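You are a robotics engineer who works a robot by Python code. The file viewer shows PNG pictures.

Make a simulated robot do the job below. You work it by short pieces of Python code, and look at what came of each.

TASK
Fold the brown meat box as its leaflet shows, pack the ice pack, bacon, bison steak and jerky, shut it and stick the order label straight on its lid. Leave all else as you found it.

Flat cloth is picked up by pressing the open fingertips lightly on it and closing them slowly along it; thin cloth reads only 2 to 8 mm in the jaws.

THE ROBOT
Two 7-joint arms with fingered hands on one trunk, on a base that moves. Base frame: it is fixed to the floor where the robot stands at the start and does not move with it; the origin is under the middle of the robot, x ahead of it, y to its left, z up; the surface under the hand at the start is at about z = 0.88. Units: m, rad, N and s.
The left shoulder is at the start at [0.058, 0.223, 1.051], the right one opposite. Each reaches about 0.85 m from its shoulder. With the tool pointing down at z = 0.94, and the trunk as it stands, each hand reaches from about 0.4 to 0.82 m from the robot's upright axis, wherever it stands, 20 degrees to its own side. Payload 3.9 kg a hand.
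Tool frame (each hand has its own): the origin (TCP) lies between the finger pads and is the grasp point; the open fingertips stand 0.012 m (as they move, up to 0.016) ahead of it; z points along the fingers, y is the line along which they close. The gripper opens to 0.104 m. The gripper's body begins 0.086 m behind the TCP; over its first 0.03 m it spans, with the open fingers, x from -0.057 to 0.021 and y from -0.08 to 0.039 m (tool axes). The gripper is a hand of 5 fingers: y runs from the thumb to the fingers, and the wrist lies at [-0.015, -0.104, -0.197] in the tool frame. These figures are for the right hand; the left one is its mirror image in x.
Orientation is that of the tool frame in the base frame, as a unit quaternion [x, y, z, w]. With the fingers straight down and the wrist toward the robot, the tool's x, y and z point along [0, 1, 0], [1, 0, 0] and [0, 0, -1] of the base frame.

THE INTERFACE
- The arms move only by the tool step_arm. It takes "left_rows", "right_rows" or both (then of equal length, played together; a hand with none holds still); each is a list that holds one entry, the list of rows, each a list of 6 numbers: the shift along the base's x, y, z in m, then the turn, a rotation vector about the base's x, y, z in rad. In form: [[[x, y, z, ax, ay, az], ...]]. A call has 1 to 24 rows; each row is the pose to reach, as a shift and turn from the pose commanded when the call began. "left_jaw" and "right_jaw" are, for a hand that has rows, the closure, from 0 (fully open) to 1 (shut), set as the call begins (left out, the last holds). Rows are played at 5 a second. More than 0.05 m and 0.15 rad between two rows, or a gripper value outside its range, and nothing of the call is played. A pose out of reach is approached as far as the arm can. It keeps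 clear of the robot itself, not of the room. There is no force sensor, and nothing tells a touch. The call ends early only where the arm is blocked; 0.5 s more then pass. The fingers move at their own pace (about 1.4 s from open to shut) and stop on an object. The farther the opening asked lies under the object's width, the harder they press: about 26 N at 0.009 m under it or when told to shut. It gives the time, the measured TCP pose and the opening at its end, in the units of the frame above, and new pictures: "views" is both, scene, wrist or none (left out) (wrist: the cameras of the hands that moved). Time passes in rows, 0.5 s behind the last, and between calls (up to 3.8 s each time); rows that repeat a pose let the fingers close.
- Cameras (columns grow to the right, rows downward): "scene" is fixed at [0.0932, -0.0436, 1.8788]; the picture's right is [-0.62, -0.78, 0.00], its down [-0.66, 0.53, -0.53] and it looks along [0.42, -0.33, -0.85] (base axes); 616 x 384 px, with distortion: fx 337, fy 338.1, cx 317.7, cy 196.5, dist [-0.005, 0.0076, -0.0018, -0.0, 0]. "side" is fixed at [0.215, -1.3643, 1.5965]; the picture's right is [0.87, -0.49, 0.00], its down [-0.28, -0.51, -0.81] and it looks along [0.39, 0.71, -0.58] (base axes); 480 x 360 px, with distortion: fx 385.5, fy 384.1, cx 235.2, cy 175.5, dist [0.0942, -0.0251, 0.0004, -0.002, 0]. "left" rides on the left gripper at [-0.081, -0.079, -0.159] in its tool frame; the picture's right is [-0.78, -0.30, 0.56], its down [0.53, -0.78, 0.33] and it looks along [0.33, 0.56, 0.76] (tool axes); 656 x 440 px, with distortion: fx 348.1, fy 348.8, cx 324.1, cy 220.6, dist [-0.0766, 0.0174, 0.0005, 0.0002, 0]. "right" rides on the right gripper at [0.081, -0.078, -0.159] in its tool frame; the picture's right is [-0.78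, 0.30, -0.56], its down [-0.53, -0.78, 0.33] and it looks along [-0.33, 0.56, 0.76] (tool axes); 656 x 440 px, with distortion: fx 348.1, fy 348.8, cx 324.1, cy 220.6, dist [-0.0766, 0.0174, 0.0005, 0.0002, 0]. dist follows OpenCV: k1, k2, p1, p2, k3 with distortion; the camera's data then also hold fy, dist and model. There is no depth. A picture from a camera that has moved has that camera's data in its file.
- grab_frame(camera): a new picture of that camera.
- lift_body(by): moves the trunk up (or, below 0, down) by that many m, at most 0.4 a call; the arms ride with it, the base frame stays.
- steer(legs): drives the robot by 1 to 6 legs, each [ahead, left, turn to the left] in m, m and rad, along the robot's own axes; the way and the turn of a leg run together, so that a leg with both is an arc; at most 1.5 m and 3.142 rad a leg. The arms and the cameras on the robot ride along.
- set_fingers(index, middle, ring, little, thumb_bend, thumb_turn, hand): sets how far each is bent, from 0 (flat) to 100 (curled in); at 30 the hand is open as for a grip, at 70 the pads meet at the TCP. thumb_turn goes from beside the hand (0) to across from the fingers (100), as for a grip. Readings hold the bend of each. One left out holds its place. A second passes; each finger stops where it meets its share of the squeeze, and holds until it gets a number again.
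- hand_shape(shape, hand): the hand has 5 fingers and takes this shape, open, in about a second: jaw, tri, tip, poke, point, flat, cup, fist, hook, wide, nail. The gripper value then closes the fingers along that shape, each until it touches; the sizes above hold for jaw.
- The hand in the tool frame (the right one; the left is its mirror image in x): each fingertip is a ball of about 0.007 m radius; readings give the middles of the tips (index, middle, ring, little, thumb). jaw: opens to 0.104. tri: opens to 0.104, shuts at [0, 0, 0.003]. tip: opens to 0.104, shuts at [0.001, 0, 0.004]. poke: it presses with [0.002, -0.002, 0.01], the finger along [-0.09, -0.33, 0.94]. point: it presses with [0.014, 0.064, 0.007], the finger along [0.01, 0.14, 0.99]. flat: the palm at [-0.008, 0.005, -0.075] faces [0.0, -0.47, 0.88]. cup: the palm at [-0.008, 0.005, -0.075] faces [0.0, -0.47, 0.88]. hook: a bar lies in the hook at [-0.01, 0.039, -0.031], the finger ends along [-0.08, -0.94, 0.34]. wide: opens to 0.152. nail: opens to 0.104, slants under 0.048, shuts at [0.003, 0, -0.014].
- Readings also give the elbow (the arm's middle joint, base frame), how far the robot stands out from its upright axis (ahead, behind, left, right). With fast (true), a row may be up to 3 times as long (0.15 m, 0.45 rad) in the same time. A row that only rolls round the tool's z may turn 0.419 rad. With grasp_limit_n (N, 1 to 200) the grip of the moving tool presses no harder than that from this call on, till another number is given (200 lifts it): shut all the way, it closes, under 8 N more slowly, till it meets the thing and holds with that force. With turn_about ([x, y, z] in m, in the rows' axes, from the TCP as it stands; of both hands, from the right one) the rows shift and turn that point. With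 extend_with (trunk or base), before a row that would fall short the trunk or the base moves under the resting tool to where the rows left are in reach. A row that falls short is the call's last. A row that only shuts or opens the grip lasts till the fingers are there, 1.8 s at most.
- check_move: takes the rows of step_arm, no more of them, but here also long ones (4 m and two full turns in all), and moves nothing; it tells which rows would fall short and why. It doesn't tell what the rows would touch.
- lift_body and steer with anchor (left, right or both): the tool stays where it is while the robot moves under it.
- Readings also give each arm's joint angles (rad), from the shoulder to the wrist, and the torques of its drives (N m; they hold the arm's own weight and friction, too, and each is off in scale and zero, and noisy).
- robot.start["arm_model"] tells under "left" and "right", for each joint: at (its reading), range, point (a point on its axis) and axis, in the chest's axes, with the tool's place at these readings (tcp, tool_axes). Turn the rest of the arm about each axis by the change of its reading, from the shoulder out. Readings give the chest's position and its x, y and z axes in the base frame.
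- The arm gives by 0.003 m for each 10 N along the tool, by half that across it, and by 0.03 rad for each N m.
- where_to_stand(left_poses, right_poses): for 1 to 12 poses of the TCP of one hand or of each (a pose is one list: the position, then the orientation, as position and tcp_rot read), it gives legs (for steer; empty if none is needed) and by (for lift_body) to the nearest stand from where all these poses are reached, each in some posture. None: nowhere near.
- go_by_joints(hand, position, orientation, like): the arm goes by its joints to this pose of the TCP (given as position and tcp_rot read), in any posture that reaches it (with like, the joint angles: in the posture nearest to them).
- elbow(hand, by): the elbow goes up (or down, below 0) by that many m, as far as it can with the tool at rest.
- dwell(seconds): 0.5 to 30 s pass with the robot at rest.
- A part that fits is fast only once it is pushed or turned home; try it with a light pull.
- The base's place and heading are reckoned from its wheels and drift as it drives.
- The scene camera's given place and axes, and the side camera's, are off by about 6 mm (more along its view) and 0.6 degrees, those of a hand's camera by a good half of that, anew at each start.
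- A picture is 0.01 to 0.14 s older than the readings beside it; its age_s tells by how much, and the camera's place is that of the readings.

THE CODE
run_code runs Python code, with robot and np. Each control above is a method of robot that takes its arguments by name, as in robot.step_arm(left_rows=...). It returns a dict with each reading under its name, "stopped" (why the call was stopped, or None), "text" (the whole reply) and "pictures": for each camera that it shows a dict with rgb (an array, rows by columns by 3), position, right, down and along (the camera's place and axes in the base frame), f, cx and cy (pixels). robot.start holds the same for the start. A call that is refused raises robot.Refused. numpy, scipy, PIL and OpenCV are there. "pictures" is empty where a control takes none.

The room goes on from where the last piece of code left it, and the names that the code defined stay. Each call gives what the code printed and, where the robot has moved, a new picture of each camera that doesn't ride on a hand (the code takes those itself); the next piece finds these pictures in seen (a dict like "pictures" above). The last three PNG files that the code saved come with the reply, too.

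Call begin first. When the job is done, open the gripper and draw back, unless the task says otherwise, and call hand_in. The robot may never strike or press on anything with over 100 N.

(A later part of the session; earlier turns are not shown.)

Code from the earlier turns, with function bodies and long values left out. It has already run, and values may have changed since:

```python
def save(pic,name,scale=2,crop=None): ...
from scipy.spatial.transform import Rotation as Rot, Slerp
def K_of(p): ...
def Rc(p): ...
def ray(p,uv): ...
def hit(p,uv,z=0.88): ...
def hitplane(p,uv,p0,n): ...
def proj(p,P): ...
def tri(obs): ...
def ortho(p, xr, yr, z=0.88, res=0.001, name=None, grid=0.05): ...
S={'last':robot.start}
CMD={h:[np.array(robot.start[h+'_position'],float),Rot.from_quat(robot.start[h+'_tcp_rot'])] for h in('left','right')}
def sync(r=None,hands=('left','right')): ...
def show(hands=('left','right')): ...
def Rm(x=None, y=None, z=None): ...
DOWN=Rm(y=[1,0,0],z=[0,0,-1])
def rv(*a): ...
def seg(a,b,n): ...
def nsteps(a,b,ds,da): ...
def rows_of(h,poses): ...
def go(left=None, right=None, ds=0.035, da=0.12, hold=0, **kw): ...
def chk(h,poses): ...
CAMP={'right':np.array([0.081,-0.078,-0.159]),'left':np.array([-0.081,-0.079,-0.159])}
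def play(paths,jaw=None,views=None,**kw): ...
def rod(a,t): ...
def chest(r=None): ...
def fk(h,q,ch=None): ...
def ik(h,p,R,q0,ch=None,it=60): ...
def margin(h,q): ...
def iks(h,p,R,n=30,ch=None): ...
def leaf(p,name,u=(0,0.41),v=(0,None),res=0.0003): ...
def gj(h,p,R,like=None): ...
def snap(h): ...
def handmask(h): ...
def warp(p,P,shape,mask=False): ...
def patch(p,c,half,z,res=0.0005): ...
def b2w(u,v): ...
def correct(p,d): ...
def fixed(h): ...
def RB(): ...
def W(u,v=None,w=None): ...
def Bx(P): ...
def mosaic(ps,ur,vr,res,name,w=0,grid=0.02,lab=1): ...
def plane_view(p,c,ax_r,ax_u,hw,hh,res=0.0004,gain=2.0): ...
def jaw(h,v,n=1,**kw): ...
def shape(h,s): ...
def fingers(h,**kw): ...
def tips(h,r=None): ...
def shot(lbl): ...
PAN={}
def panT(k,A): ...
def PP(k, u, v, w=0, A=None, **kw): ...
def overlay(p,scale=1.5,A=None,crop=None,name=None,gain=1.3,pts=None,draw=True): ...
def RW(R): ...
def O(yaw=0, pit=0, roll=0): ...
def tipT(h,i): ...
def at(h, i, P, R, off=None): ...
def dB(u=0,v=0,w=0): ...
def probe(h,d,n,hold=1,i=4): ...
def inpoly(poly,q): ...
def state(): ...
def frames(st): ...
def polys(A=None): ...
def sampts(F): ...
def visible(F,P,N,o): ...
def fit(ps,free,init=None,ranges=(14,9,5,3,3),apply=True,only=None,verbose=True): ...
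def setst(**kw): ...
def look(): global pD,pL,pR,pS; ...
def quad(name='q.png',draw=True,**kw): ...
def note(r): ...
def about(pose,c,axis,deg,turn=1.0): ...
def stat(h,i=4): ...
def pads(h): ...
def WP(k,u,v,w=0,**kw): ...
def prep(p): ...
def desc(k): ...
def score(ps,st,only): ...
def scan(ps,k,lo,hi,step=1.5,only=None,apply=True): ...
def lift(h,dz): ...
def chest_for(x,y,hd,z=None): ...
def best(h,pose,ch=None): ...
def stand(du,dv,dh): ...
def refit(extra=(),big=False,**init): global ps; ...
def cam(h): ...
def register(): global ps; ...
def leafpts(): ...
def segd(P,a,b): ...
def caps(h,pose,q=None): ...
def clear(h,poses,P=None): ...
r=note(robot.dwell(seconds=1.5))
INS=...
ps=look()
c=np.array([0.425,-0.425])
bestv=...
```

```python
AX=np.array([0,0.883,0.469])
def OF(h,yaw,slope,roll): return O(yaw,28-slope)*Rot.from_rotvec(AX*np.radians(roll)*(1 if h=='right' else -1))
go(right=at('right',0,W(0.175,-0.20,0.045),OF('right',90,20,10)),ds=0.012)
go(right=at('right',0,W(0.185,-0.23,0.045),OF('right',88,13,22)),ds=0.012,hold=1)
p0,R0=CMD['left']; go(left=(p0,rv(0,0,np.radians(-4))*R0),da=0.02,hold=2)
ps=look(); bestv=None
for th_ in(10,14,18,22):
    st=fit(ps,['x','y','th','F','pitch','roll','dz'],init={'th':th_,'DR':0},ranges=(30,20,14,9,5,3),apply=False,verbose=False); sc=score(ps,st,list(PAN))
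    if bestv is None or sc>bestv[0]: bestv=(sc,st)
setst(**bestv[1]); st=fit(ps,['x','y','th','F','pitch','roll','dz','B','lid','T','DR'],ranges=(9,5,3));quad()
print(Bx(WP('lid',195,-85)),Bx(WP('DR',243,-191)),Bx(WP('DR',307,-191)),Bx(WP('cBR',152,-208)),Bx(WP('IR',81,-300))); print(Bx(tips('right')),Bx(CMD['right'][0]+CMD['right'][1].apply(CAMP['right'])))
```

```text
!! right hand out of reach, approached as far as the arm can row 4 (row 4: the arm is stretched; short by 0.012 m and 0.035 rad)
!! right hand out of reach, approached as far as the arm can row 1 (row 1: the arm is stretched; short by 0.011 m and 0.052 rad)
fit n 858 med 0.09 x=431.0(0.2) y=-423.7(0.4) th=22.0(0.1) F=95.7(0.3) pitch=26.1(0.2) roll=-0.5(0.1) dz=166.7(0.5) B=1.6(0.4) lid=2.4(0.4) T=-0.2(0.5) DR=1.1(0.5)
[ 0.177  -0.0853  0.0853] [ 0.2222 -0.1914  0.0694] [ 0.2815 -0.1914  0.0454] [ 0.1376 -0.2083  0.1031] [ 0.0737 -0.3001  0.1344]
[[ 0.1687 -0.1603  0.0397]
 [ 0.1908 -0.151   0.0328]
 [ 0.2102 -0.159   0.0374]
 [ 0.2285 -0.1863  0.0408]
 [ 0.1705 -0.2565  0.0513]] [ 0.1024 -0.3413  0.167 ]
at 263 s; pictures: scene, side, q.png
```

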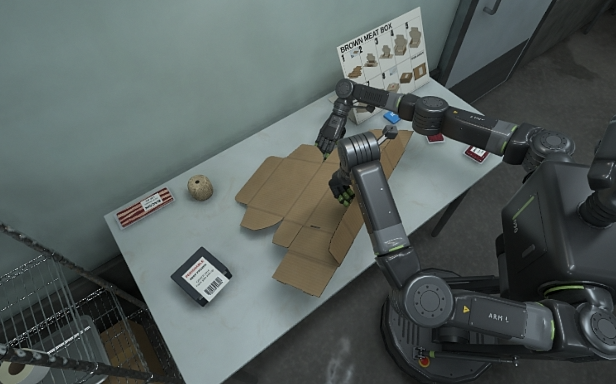

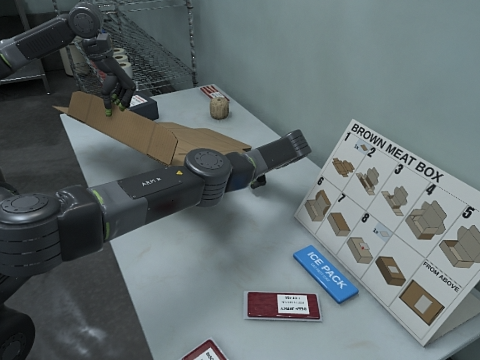

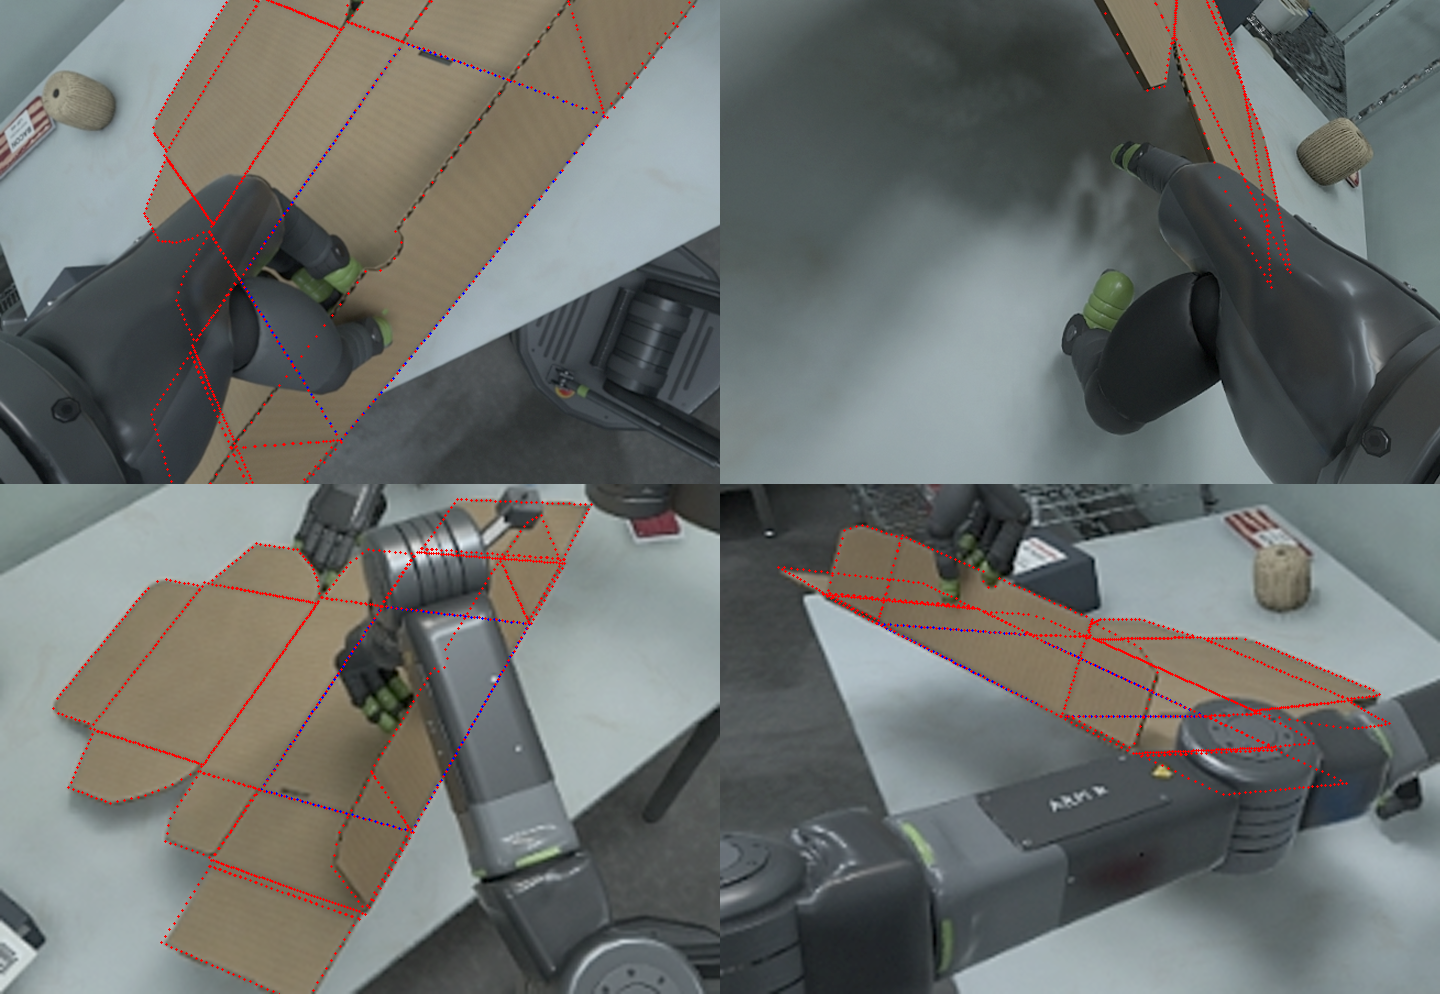

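```python
print(S['last']['left_bend'],S['last']['left_fingertips'])
go(right=at('right',0,W(0.155,-0.27,0.05),OF('right',72,15,20)),ds=0.012,hold=1)
clear('right',[tuple(CMD['right'])])
p0,R0=CMD['left']; go(left=(p0,rv(0,0,np.radians(-8))*R0),da=0.02,hold=2,jaw={'left':1.0})
print(S['last']['left_bend'],S['last']['left_fingertips'])
def multi(free,inits,ranges=(30,20,14,9,5,3)):
    bestv=None
    for ini in inits:
        st=fit(ps,free,init=ini,ranges=ranges,apply=False,verbose=False); sc=score(ps,st,list(PAN))
        if bestv is None or sc>bestv[0]: bestv=(sc,st)
    setst(**bestv[1])
ps=look(); multi(['x','y','th','F','pitch','roll','dz'],[{'th':t} for t in(4,9,14,19)])
st=fit(ps,['x','y','th','F','pitch','roll','dz','B','lid','T','DR'],ranges=(9,5,3));quad()
def info(): 
    print(Bx(WP('lid',195,-85)),Bx(WP('DR',243,-191)),Bx(WP('DR',307,-191)),Bx(WP('cBR',152,-208)),Bx(WP('IR',81,-300))); print(Bx(tips('right')),Bx(CMD['right'][0]+CMD['right'][1].apply(CAMP['right'])))
info()
```

```text
[69.0, 72.0, 73.0, 72.0, 69.0, 100.0] [[-0.007, 0.0049, 0.0047], [0.0108, 0.0013, 0.0015], [0.0267, -0.005, -0.0017], [0.0427, 0.0007, -0.0122], [-0.001, -0.0092, 0.003]]
ikerr 0.0000 marg 0.49 clear fore 0.020 low 0.050
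[69.0, 72.0, 73.0, 72.0, 69.0, 100.0] [[-0.007, 0.0049, 0.0047], [0.01, 0.0006, 0.003], [0.0269, -0.0037, -0.0024], [0.0427, 0.0007, -0.0122], [-0.001, -0.0092, 0.003]]
fit n 983 med 0.16 x=426.8(0.1) y=-433.6(0.3) th=11.5(0.1) F=96.4(0.3) pitch=26.2(0.2) roll=0.1(0.1) dz=164.6(0.4) B=1.2(0.5) lid=3.4(0.5) T=0.3(0.4) DR=0.4(0.4)
[ 0.1765 -0.0849  0.0818] [ 0.2213 -0.1909  0.0644] [ 0.2808 -0.1909  0.0408] [ 0.1369 -0.2079  0.0984] [ 0.073  -0.3     0.1292]
[[ 0.2046 -0.2275  0.0513]
 [ 0.2262 -0.2214  0.0404]
 [ 0.2423 -0.237   0.0337]
 [ 0.2562 -0.2639  0.0351]
 [ 0.188  -0.3229  0.0512]] [ 0.1326 -0.4109  0.1688]
at 267 s; pictures: scene, side, q.png
```

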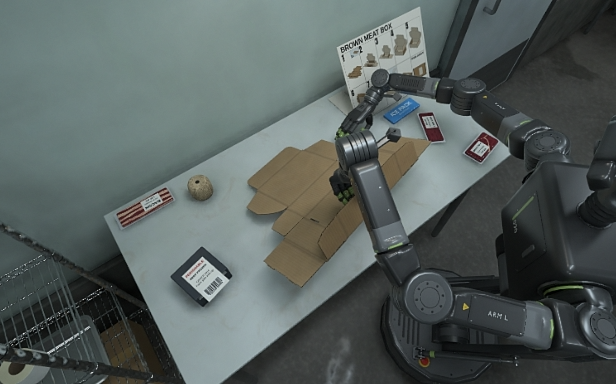

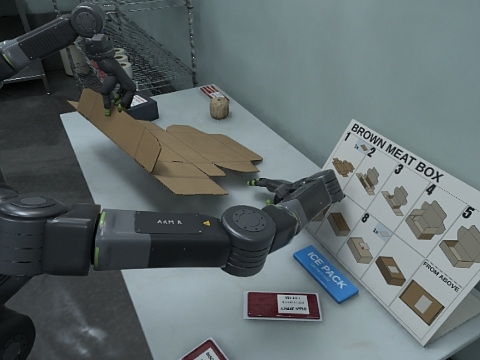

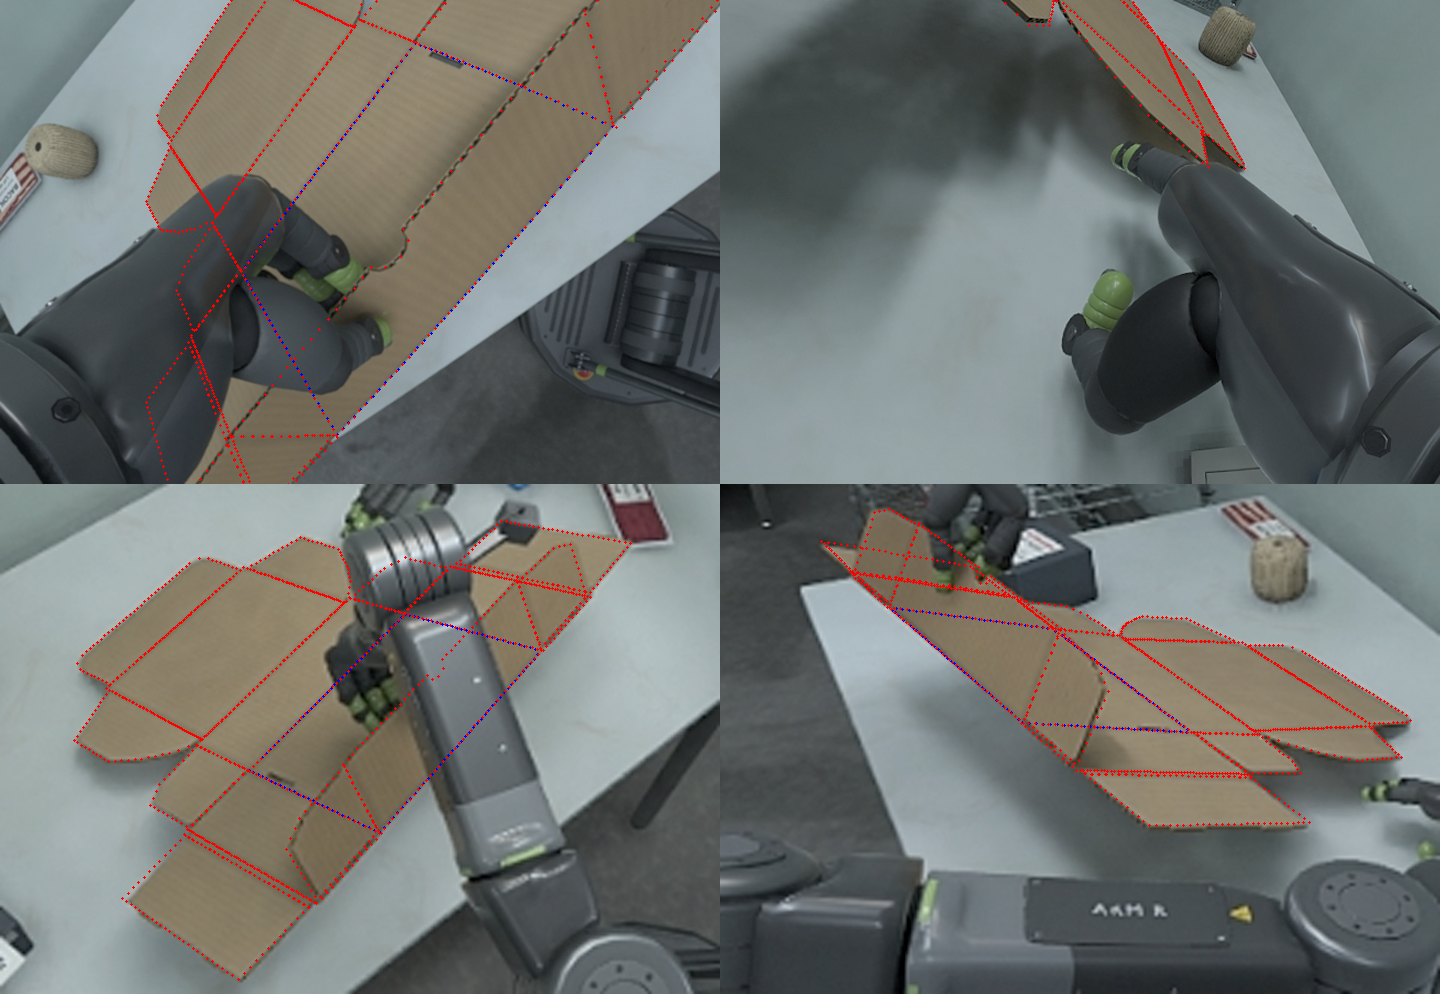

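```python
INS=[at('right',0,W(0.172,v,0.046),OF('right',y,12,22)) for v,y in((-0.21,86),(-0.15,90),(-0.085,93))]
clear('right',INS)
for p,R in INS: print(Bx(p+R.apply(CAMP['right'])), Bx(p+R.apply(S['last']['right_fingertips']))[:,2])
go(right=INS[:2],ds=0.012,hold=1); stat('right',0)
ps=look();st=fit(ps,['x','y','th','F','pitch','roll','dz','B','lid','T','DR'],ranges=(14,9,5,3))
if abs(st['th']-11.5)<2:
    go(right=INS[2],ds=0.01,hold=1); stat('right',0)
    ps=look();st=fit(ps,['x','y','th','F','pitch','roll','dz','B','lid','T','DR'],ranges=(20,14,9,5,3))
quad(); info()
```

```text
ikerr 0.0000 marg 0.43 clear fore 0.031 low 0.040
ikerr 0.0001 marg 0.48 clear fore 0.028 low 0.040
ikerr 0.0000 marg 0.53 clear fore 0.037 low 0.040
[ 0.1098 -0.4026  0.1563] [0.046  0.0348 0.0268 0.0263 0.0413]
[ 0.1234 -0.3465  0.1563] [0.046  0.0348 0.0268 0.0263 0.0413]
[ 0.1338 -0.2838  0.1563] [0.046  0.0348 0.0268 0.0263 0.0413]
r err [-2.4 -0.4 -0.3] tip [ 169.7 -150.5   45.9] tq [13.2, 4.79, 5.78, 1.45, 1.08, -0.11, -0.05]
fit n 1017 med 0.15 x=427.3(0.1) y=-434.9(0.3) th=11.0(0.0) F=95.5(0.3) pitch=26.5(0.2) roll=-0.1(0.1) dz=165.0(0.4) B=1.9(0.5) lid=3.0(0.4) T=0.7(0.4) DR=1.2(0.5)
r err [-1.9  1.1  0. ] tip [170.5 -81.2  46. ] tq [15.82, 3.12, 5.11, 1.98, 1.07, -0.12, -0.05]
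fit n 877 med 0.05 x=430.8(0.2) y=-430.9(0.3) th=16.6(0.0) F=95.9(0.4) pitch=25.8(0.2) roll=-1.1(0.1) dz=164.9(0.4) B=2.1(0.5) lid=1.7(0.4) T=-0.1(0.5) DR=67.5(2.5)
[ 0.1779 -0.0858  0.0859] [ 0.2482 -0.1448  0.1325] [ 0.3076 -0.145   0.1086] [ 0.1387 -0.2086  0.1049] [ 0.0747 -0.3003  0.1363]
[[ 0.1574 -0.1001  0.046 ]
 [ 0.178  -0.0916  0.0349]
 [ 0.1945 -0.1077  0.0258]
 [ 0.2113 -0.1311  0.0265]
 [ 0.1488 -0.1964  0.0413]] [ 0.1036 -0.2959  0.1563]
at 272 s; pictures: scene, side, q.png
```

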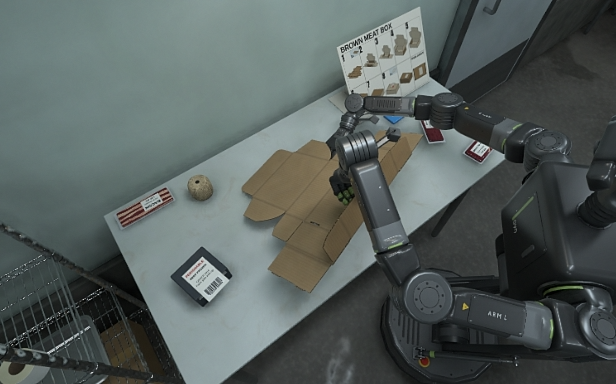

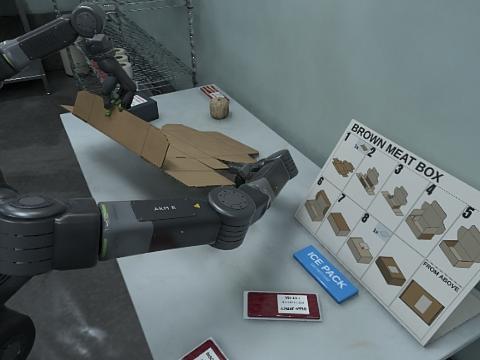

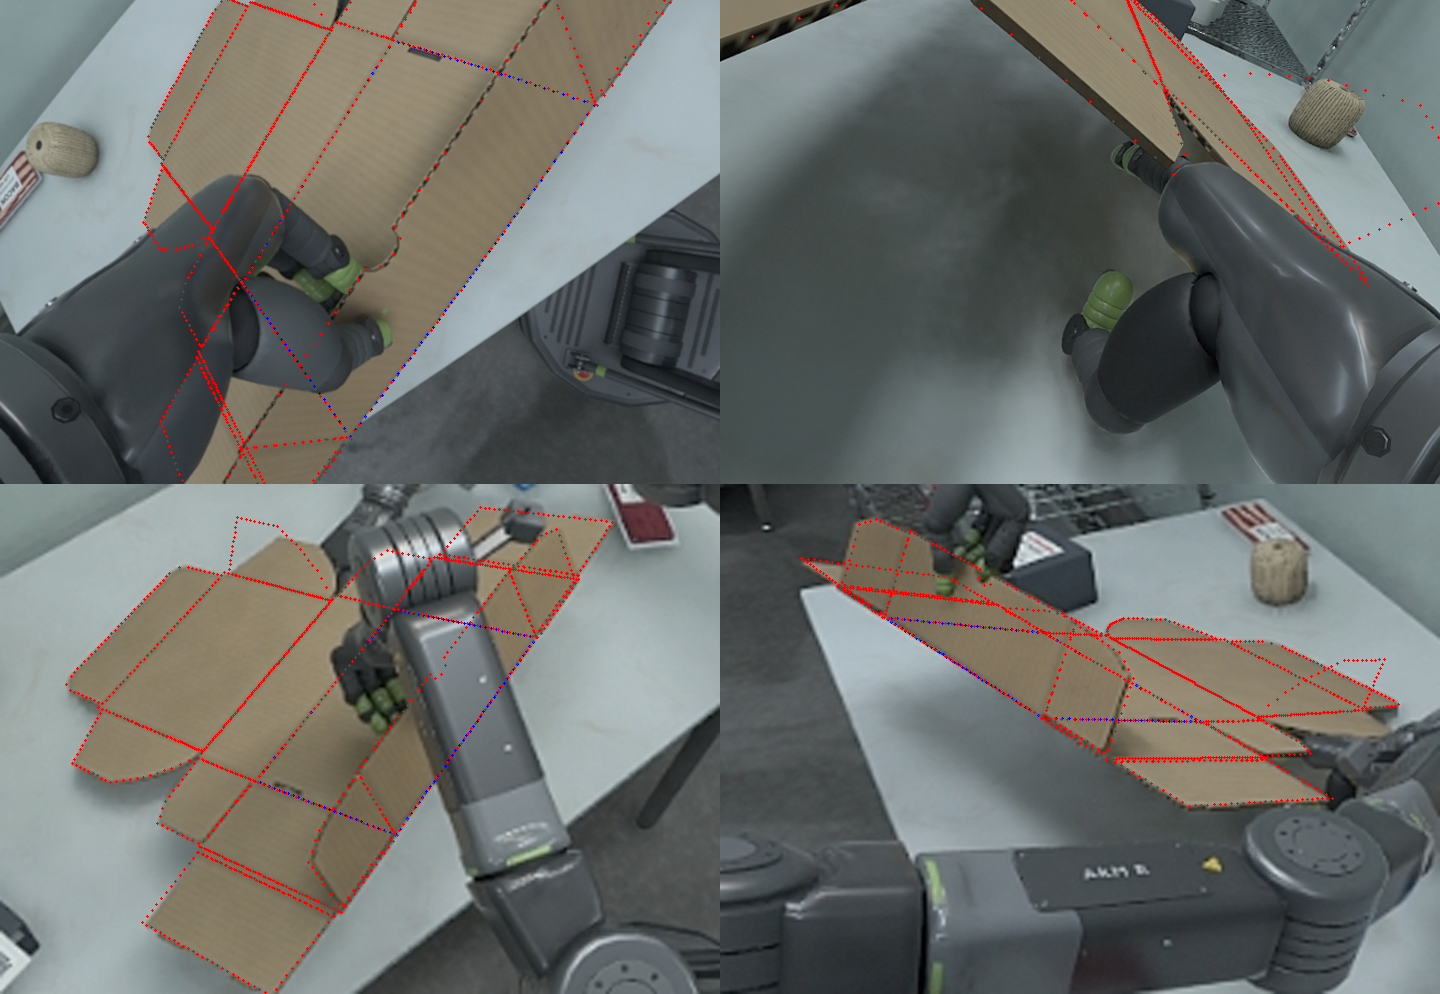

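```python
setst(DR=2)
def rel(h,k):
    R,t=frames(state())[k];p,Rr=CMD[h];return (R.T@(p-t),Rot.from_matrix(R).inv()*Rr)
def absol(rl,k,**kw):
    R,t=frames(dict(state(),**kw))[k];return (R@rl[0]+t,Rot.from_matrix(R)*rl[1])
rl=rel('left','F'); print(rl[0])
s0=state(); c=W(-0.008,0,0)
s1=dict(s0,x=c[0]*1000,y=c[1]*1000,th=12.5,pitch=0,roll=0,dz=0,F=90)
def mix(a,b,k): return {n:a[n]+(b[n]-a[n])*k for n in a}
pr0,Rr0=CMD['right']
go(left=[absol(rl,'F',**mix(s0,s1,k)) for k in(0.25,0.5)],right=[(pr0+dB(0.01*k,0,0),Rr0) for k in(0.25,0.5)],ds=0.012,hold=1)
ps=look(); setst(**mix(s0,s1,0.5)); setst(B=8)
st=fit(ps,['x','y','th','F','pitch','roll','dz','B','lid','T'],ranges=(30,20,14,9,5,3));quad();info()
```

```text
[-0.1472  0.0339  0.0011]
fit n 1129 med 0.05 x=428.3(0.1) y=-436.7(0.3) th=14.9(0.0) F=99.3(0.4) pitch=7.2(0.2) roll=-5.2(0.1) dz=92.8(0.3) B=3.0(0.4) lid=-0.9(0.3) T=0.9(0.3)
[ 0.1945 -0.0853  0.0812] [ 0.2431 -0.1907  0.089 ] [ 0.3069 -0.1908  0.0833] [ 0.1523 -0.2077  0.0958] [ 0.0822 -0.2991  0.1106]
[[ 0.1697 -0.0918  0.0467]
 [ 0.1941 -0.0769  0.0488]
 [ 0.207  -0.0984  0.0264]
 [ 0.2244 -0.1214  0.0271]
 [ 0.1637 -0.1884  0.0418]] [ 0.1211 -0.2877  0.1563]
at 274 s; pictures: scene, side, q.png
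```

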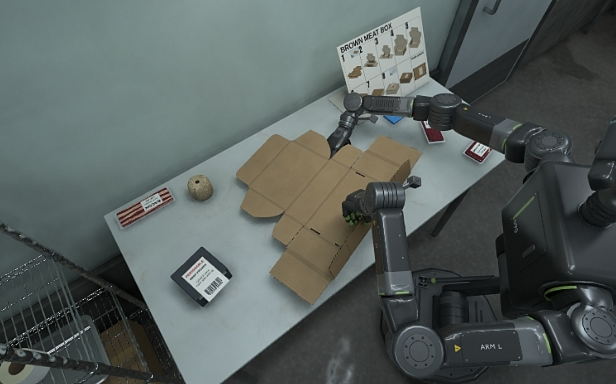

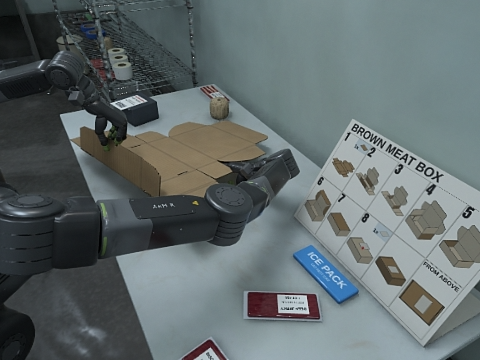

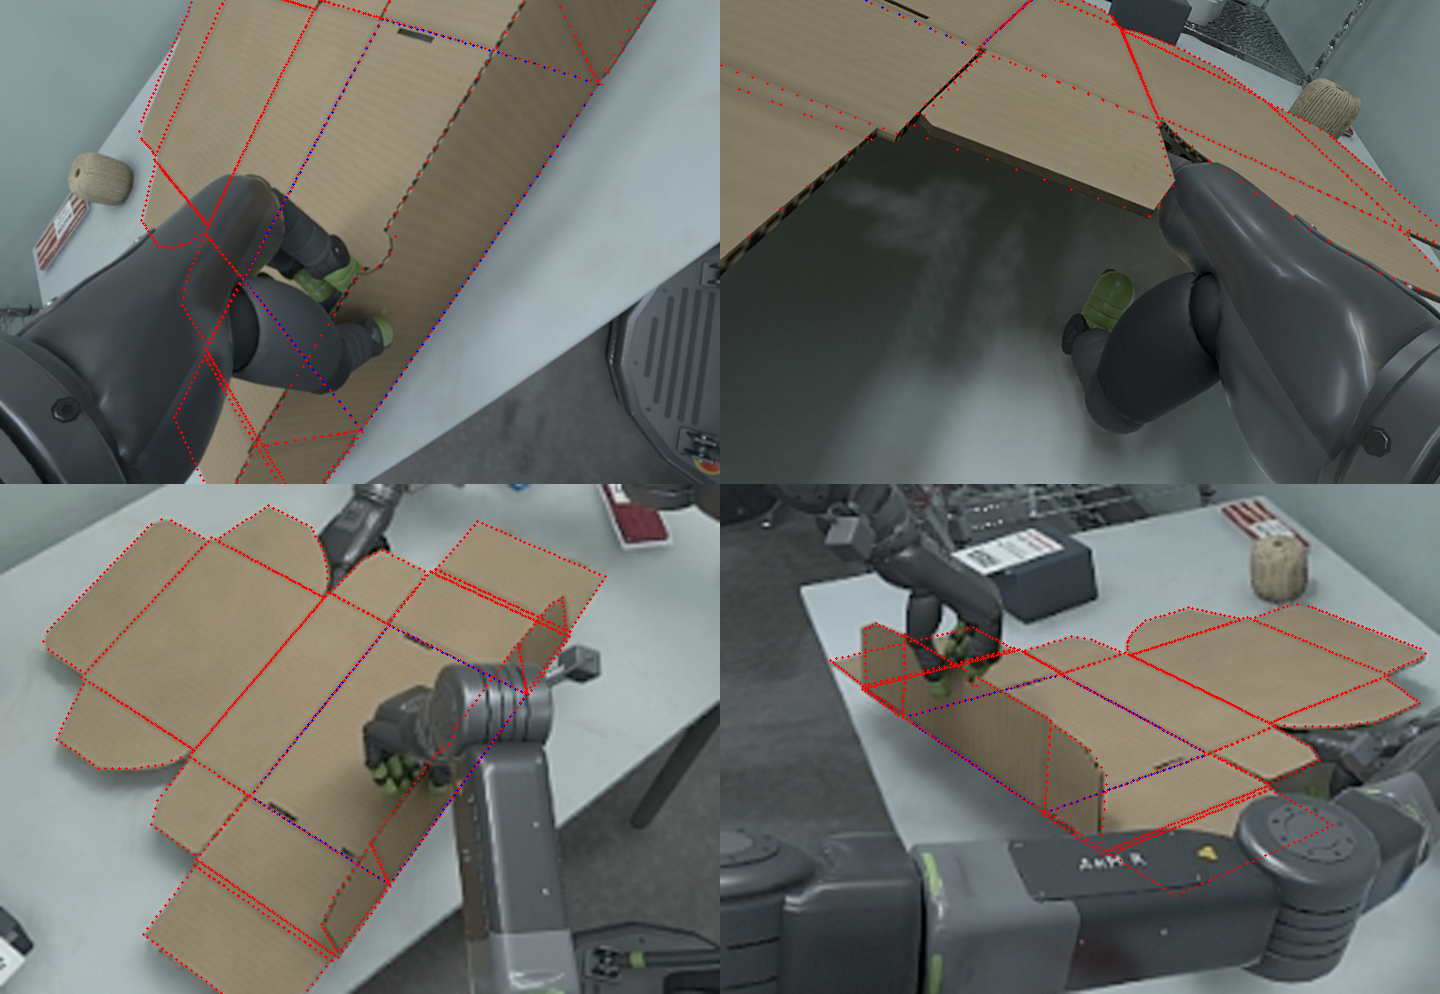

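```python
rl=rel('left','F'); print(rl[0]); s0=state(); c=W(-0.002,0,0)
s1=dict(s0,x=c[0]*1000,y=c[1]*1000,th=13,pitch=-14,roll=-1,dz=24,F=80)
go(left=[absol(rl,'F',**mix(s0,s1,k)) for k in(0.33,0.66,1.0)],ds=0.01,hold=1); stat('left')
ps=look(); setst(**s1); setst(B=0)
st=fit(ps,['x','y','th','F','pitch','roll','dz','B','lid','T'],ranges=(30,20,14,9,5,3));quad();info(); print(Bx(WP('base',-86.5,125)),Bx(WP('base',-86.5,-125)))
```

```text
[-0.1488  0.0341  0.0019]
l err [-0.1  0.2  0.2] tip [-114.9   41.8   53.8] tq [8.82, 0.49, 4.98, 2.08, -0.85, 0.96, -0.24]
fit n 1118 med 0.19 x=418.4(0.1) y=-435.0(0.3) th=14.7(0.0) F=85.9(0.3) pitch=-17.2(0.1) roll=0.7(0.1) dz=28.3(0.1) B=0.6(0.3) lid=1.3(0.4) T=-4.2(0.5)
[ 0.1859 -0.0854  0.0867] [ 0.2306 -0.1915  0.1036] [ 0.2911 -0.1916  0.1246] [ 0.1453 -0.2083  0.0715] [ 0.0776 -0.3001  0.0497]
[[ 0.1767 -0.0971  0.043 ]
 [ 0.1989 -0.0862  0.036 ]
 [ 0.2162 -0.102   0.0263]
 [ 0.2337 -0.1249  0.0269]
 [ 0.1733 -0.1921  0.0417]] [ 0.1311 -0.2915  0.1563]
[-0.0828  0.1251  0.0042] [-0.0824 -0.1248  0.0012]
at 277 s; pictures: scene, side, q.png
```

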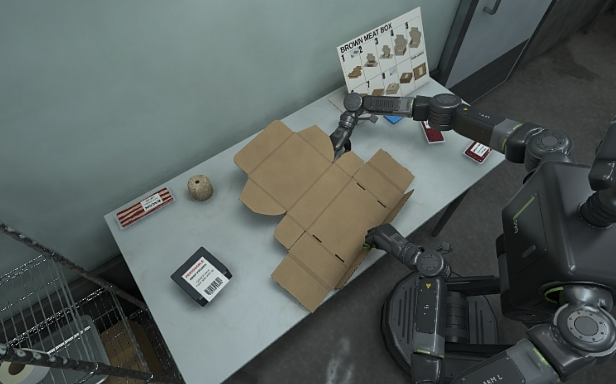

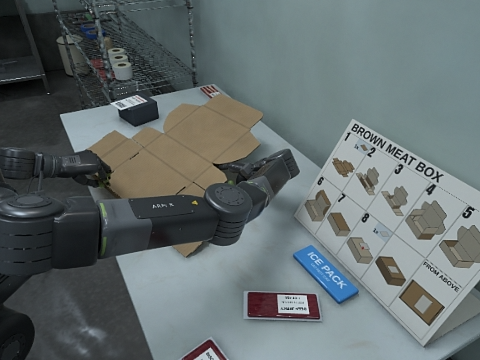

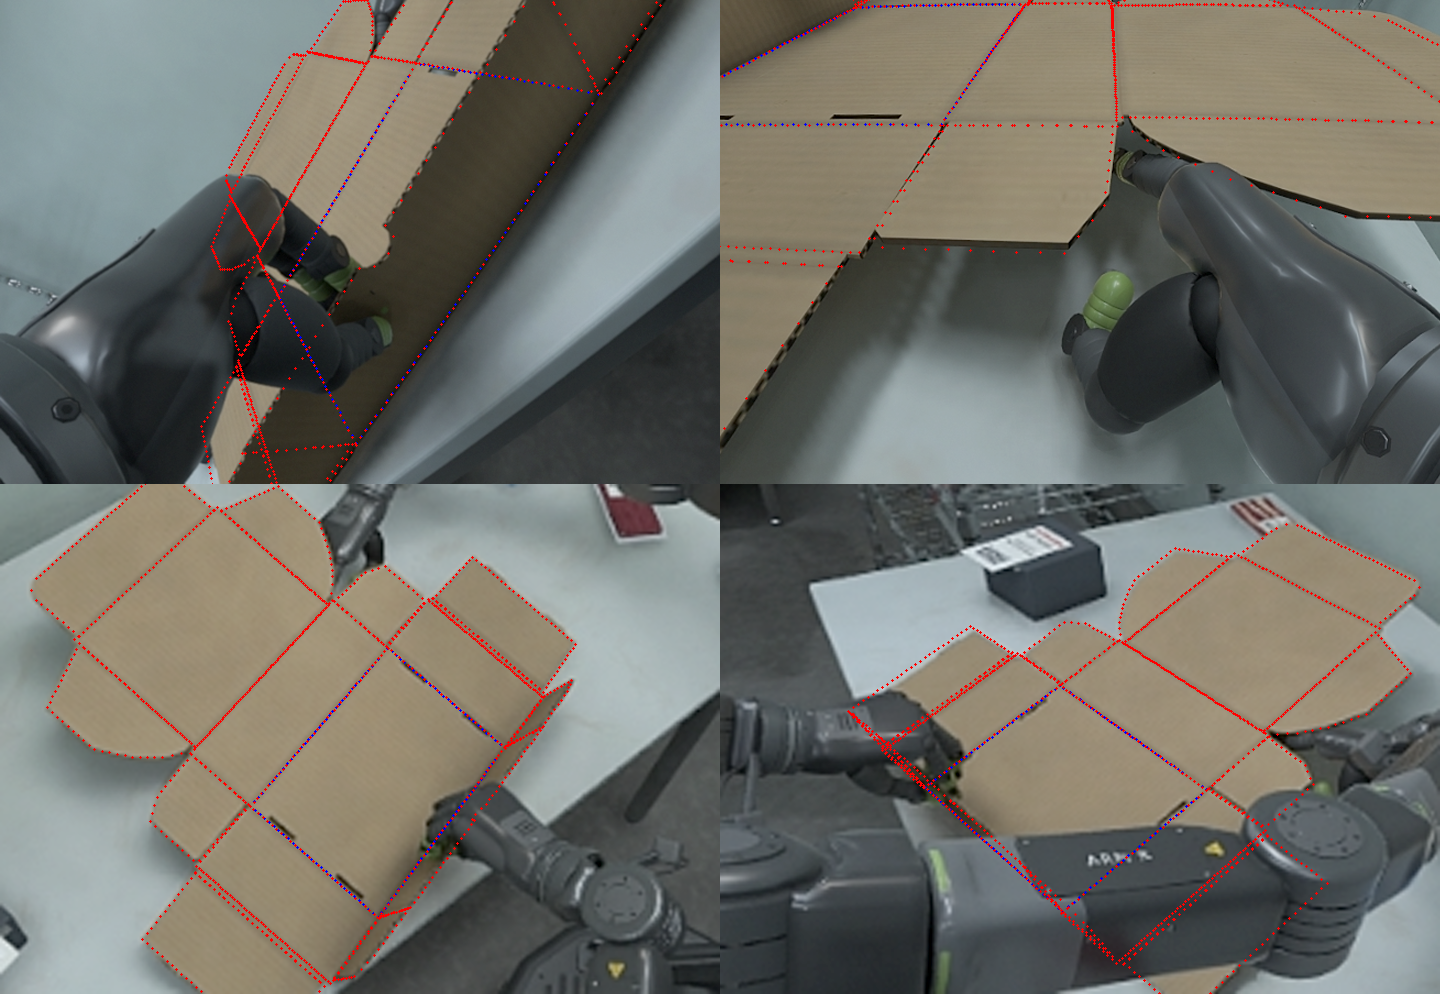

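```python
jaw('left',0.55,n=2)
p0,R0=CMD['left']; go(left=(p0+R0.apply([0,0,-0.06]),None),ds=0.015)
go(left=(W(-0.08,0.12,0.17),O(-40,5)))
shape('left','flat'); fingers('left',index=21,middle=19,ring=23,little=10); note(robot.dwell(seconds=1.5)); print(S['last']['left_fingertips'],S['last']['left_bend'])
ps=look();st=fit(ps,['x','y','th','F','pitch','roll','dz','B','lid','T'],ranges=(20,14,9,5,3));quad();info()
```

```text
[[-0.0068, 0.0712, -0.0024], [0.012, 0.078, 0.0005], [0.0274, 0.0698, -0.0025], [0.0518, 0.0685, -0.0288], [-0.0393, 0.0562, -0.0454]] [21.0, 19.0, 23.0, 10.0, 33.0, 15.0]
fit n 1292 med 0.20 x=414.8(0.1) y=-434.1(0.3) th=14.2(0.0) F=78.5(0.2) pitch=-9.0(0.1) roll=-6.9(0.0) dz=37.3(0.1) B=0.1(0.3) lid=0.5(0.3) T=45.0(2.3)
[ 0.1918 -0.0825  0.0782] [ 0.2377 -0.1869  0.1013] [ 0.3008 -0.1862  0.1119] [ 0.1482 -0.2051  0.0859] [ 0.077  -0.2969  0.0868]
[[ 0.1867 -0.0918  0.0531]
 [ 0.2028 -0.0858  0.0358]
 [ 0.2203 -0.1014  0.0262]
 [ 0.238  -0.1241  0.0269]
 [ 0.1783 -0.192   0.0417]] [ 0.1368 -0.2921  0.1563]
at 286 s; pictures: scene, side, q.png
```

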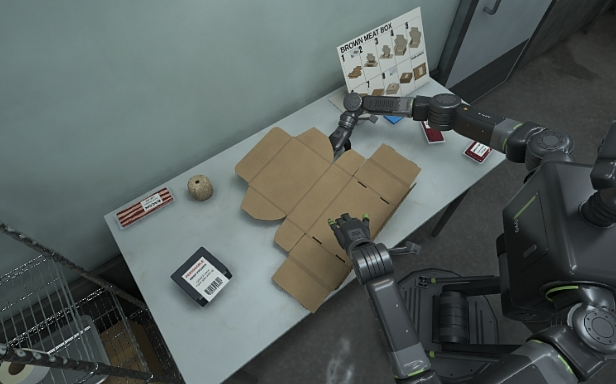

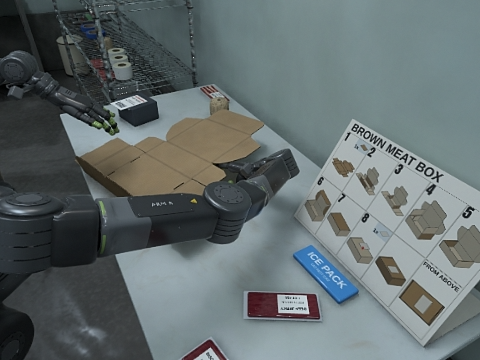

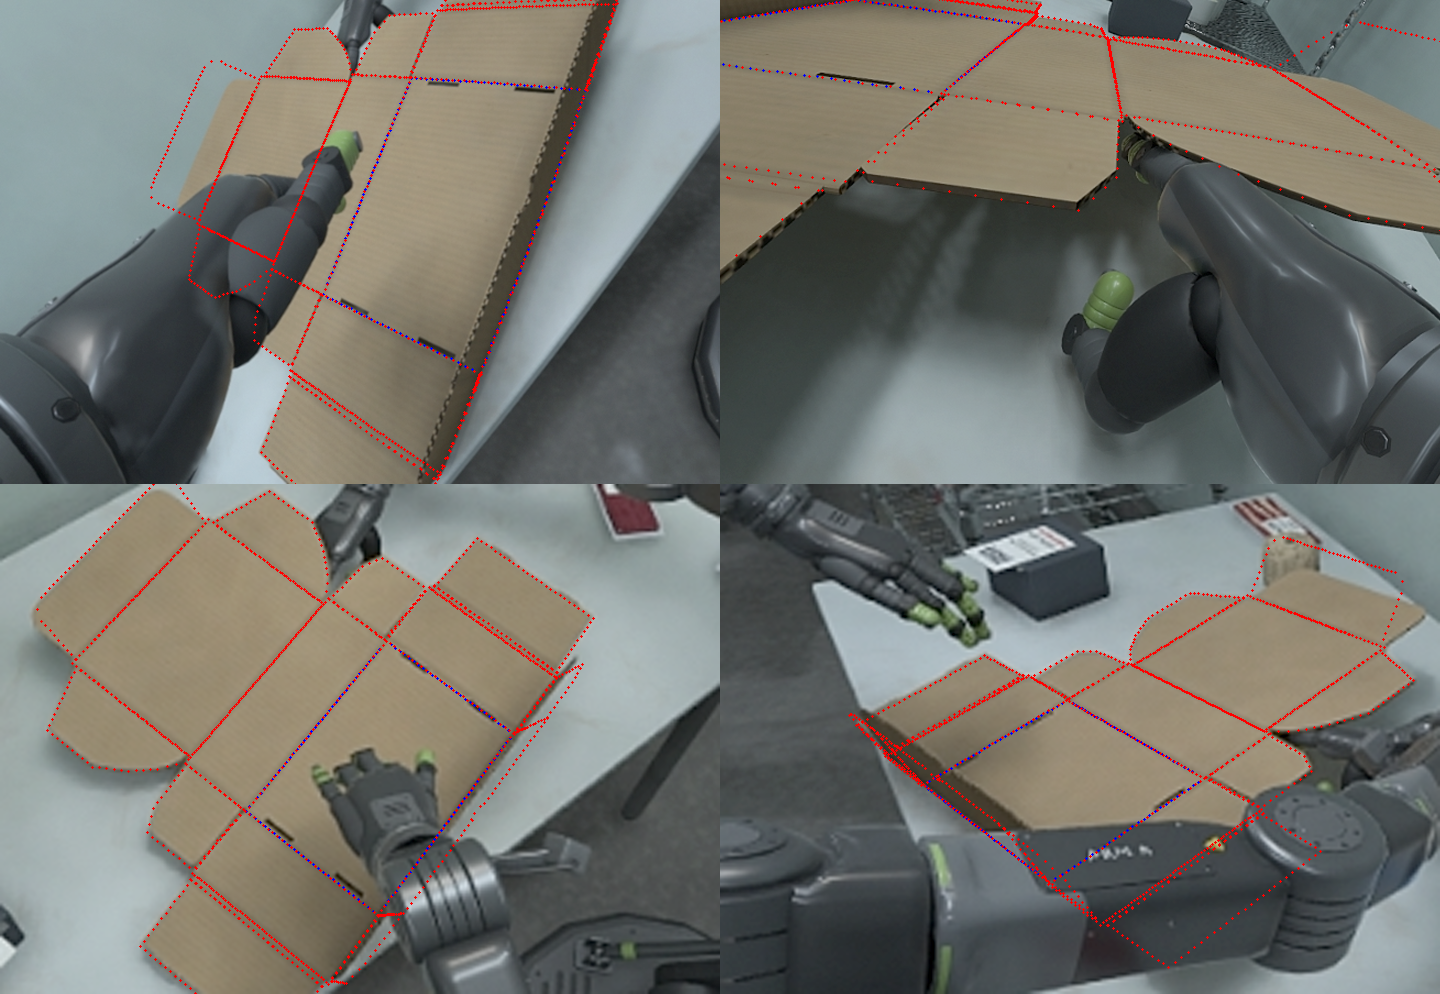

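```python
setst(T=0,F=87.5)
oML=tipT('left',1); RL=O(-80,8)
print(chk('left',[at('left',1,W(-0.005,0.015,0.07),RL),at('left',1,W(-0.005,0.015,-0.008),RL)]))
go(left=at('left',1,W(-0.005,0.015,0.08),RL))
go(left=at('left',1,W(-0.005,0.015,-0.008),RL),ds=0.008,hold=1); stat('left',1); stat('right',0)
setst(pitch=0,roll=0,dz=0,B=25,lid=0); ps=look()
fit(ps,['x','y','th'],ranges=(20,14,9,5,3),only=['base','F','SL','IL','SR','IR','cFL','cFR']); scan(ps,'B',5,50)
st=fit(ps,['x','y','th','F','pitch','roll','dz','B','lid'],ranges=(9,5,3));quad();info()
```

```text
every row is in reach
left fingertips at the last pose, as now bent (base frame): [[0.386, -0.421, 0.875], [0.406, -0.42, 0.873], [0.418, -0.405, 0.875], [0.438, -0.391, 0.901], [0.348, -0.415, 0.916]]
l err [ 2.  -0.3  8. ] tip [-2.9 14.2  4.5] tq [7.65, 0.69, 0.4, 0.25, -1.41, -0.98, -0.13]
r err [-2.2  0.7  0.1] tip [187.3 -90.8  52.1] tq [16.56, 2.82, 6.17, 3.16, 1.92, -0.32, -0.07]
fit n 521 med 0.30 x=422.1(0.1) y=-432.9(0.3) th=15.1(0.0)
scan B [(41.0, 35.6)]
fit n 1172 med 0.25 x=422.1(0.1) y=-432.9(0.2) th=15.0(0.0) F=86.9(0.2) pitch=-0.2(0.1) roll=0.1(0.0) dz=0.3(0.1) B=39.4(0.3) lid=1.9(0.5)
[ 0.1696 -0.0851  0.0702] [ 0.2039 -0.1911  0.1037] [ 0.2519 -0.1912  0.146 ] [ 0.137  -0.2081  0.0419] [ 0.081 -0.3    0.001]
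[[ 0.1787 -0.0926  0.0521]
 [ 0.194  -0.0872  0.0354]
 [ 0.2112 -0.1031  0.0257]
 [ 0.2286 -0.1261  0.0263]
 [ 0.1677 -0.1929  0.0414]] [ 0.1255 -0.2932  0.1563]
at 290 s; pictures: scene, side, q.png
```

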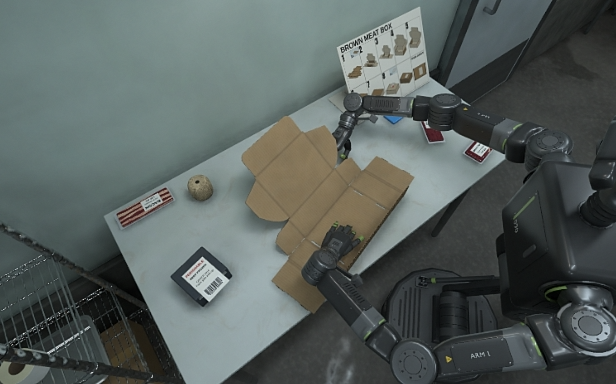

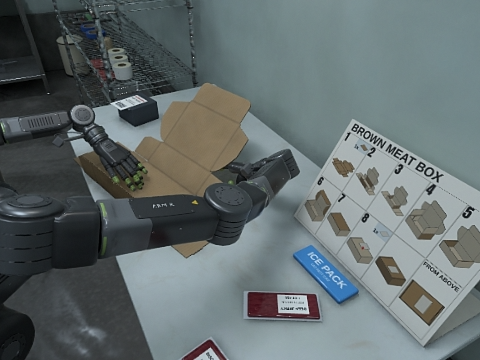

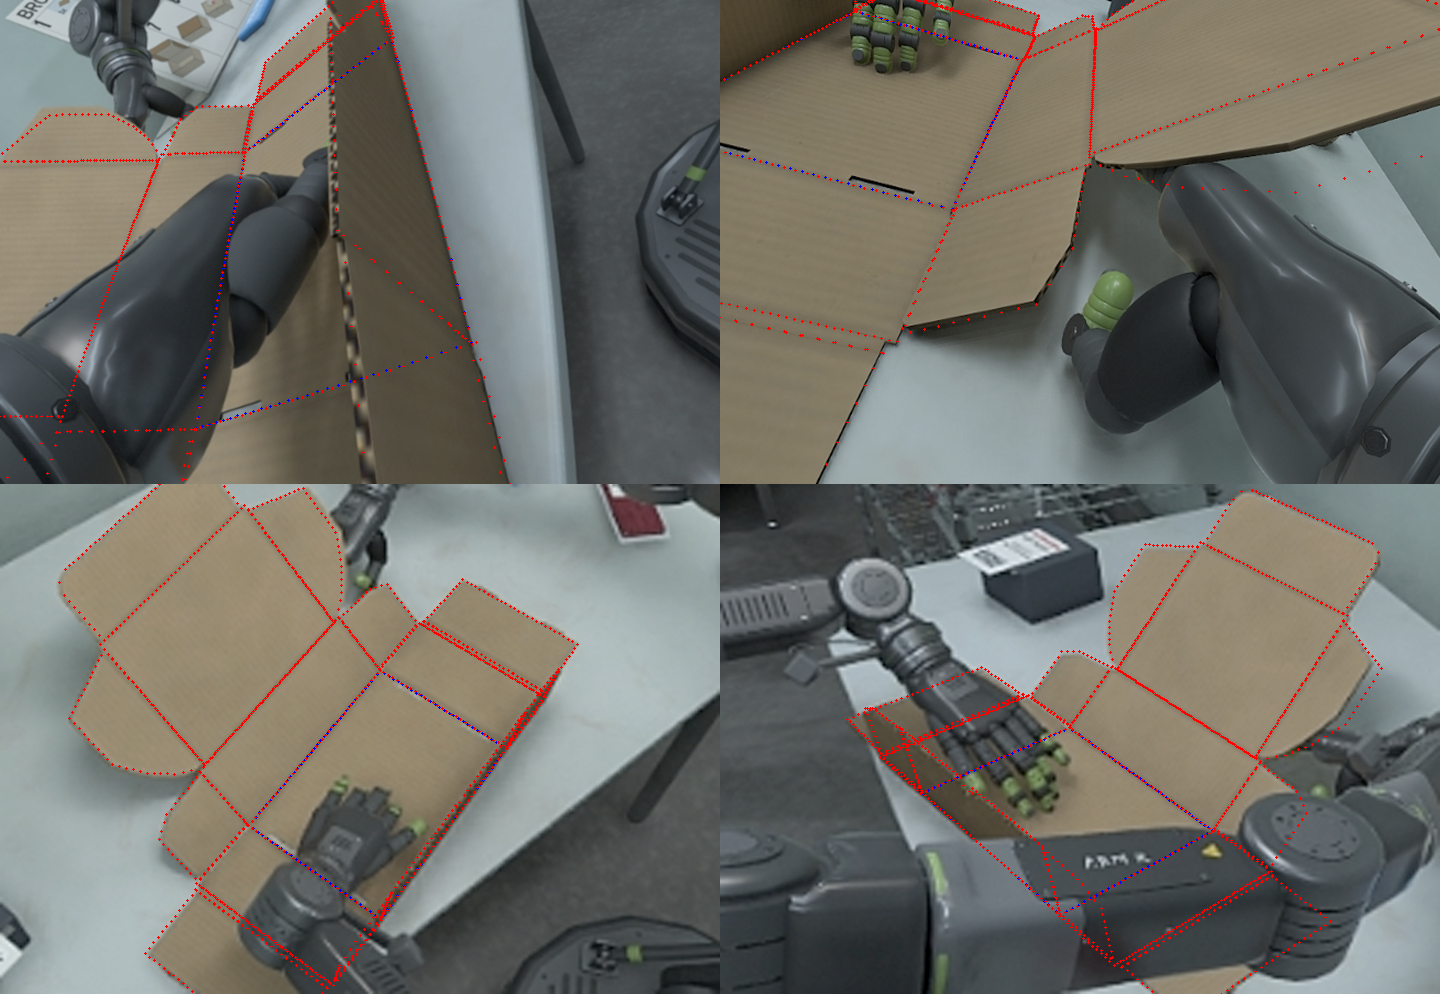

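```python
setst(pitch=0,roll=0,dz=0,F=87.5)
lift('left',-0.004)
oI=np.array([0.0108,0.0925,-0.0205])
def bpose(b,off=-9,l=4): return at('right',0,WP('lid',195,-85,off,B=b,lid=l),OF('right',min(96,88+(b-40)*0.25),12,22+(b-40)*0.3),oI)
P=[bpose(b) for b in(48,58,70,82,93,103)]
clear('right',P)
for q in P:
    r=go(right=q,ds=0.008,hold=1); stat('right',0)
    if r['bad']:break
stat('left',1)
ps=look(); setst(B=100,lid=4)
fit(ps,['x','y','th'],ranges=(20,14,9,5,3),only=['base','F','SL','IL','SR','IR','cFL','cFR']); scan(ps,'B',80,115,only=['B','cBL','cBR']); scan(ps,'lid',-10,30)
st=fit(ps,['x','y','th','B','lid'],ranges=(9,5,3));quad();info()
```

```text
ikerr 0.0000 marg 0.54 clear fore 0.057 low 0.066
ikerr 0.0000 marg 0.53 clear fore 0.063 low 0.076
ikerr 0.0000 marg 0.51 clear fore 0.071 low 0.084
ikerr 0.0000 marg 0.49 clear fore 0.085 low 0.088
ikerr 0.0000 marg 0.46 clear fore 0.098 low 0.088
ikerr 0.0000 marg 0.44 clear fore 0.109 low 0.084
r err [-2.7  1.4  0.6] tip [166.5 -80.4  82.3] tq [16.43, 2.42, 6.11, 2.87, 1.59, -0.32, -0.07]
r err [-1.7  0.9  0.8] tip [154.  -80.7  94.3] tq [15.35, 2.62, 6.49, 2.42, 1.67, -0.32, -0.16]
r err [-2.2  2.   1.7] tip [136.  -78.9 106.9] tq [15.06, 2.26, 6.21, 2.38, 1.48, -0.35, -0.16]
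r err [-1.3  2.   1.3] tip [116.  -78.9 111.5] tq [13.72, 3.36, 6.49, 2.8, 1.48, -0.27, -0.15]
r err [-3.   1.7  0.2] tip [ 94.4 -79.3 114.3] tq [12.93, 3.35, 6.7, 2.51, 1.43, -0.5, -0.24]
r err [-1.5  1.2  1.8] tip [ 76.8 -79.3 114.8] tq [12.52, 3.26, 6.5, 2.46, 1.34, -0.54, -0.19]
l err [ 1.4 -2.1 12.4] tip [-11.9  13.5   6. ] tq [6.37, 1.44, -0.68, -0.86, -2.5, -0.31, -0.1]
fit n 524 med 0.30 x=421.8(0.1) y=-432.9(0.2) th=15.2(0.0)
scan B [(98.0, 15.8)]
scan lid [(5.0, 20.3), (29.0, 2.3)]
fit n 1095 med 0.31 x=421.8(0.1) y=-433.2(0.2) th=14.8(0.0) B=96.9(0.2) lid=5.8(0.3)
[ 0.0708 -0.085   0.1073] [ 0.0577 -0.191   0.1535] [ 0.0436 -0.191   0.2159] [ 0.0786 -0.208   0.065 ] [ 0.081 -0.3    0.001]
[[ 0.0774 -0.0788  0.1148]
 [ 0.0827 -0.0745  0.092 ]
 [ 0.0967 -0.0898  0.0775]
 [ 0.1144 -0.1121  0.0728]
 [ 0.0646 -0.1811  0.1068]] [ 0.0654 -0.2808  0.2289]
at 300 s; pictures: scene, side, q.png
```

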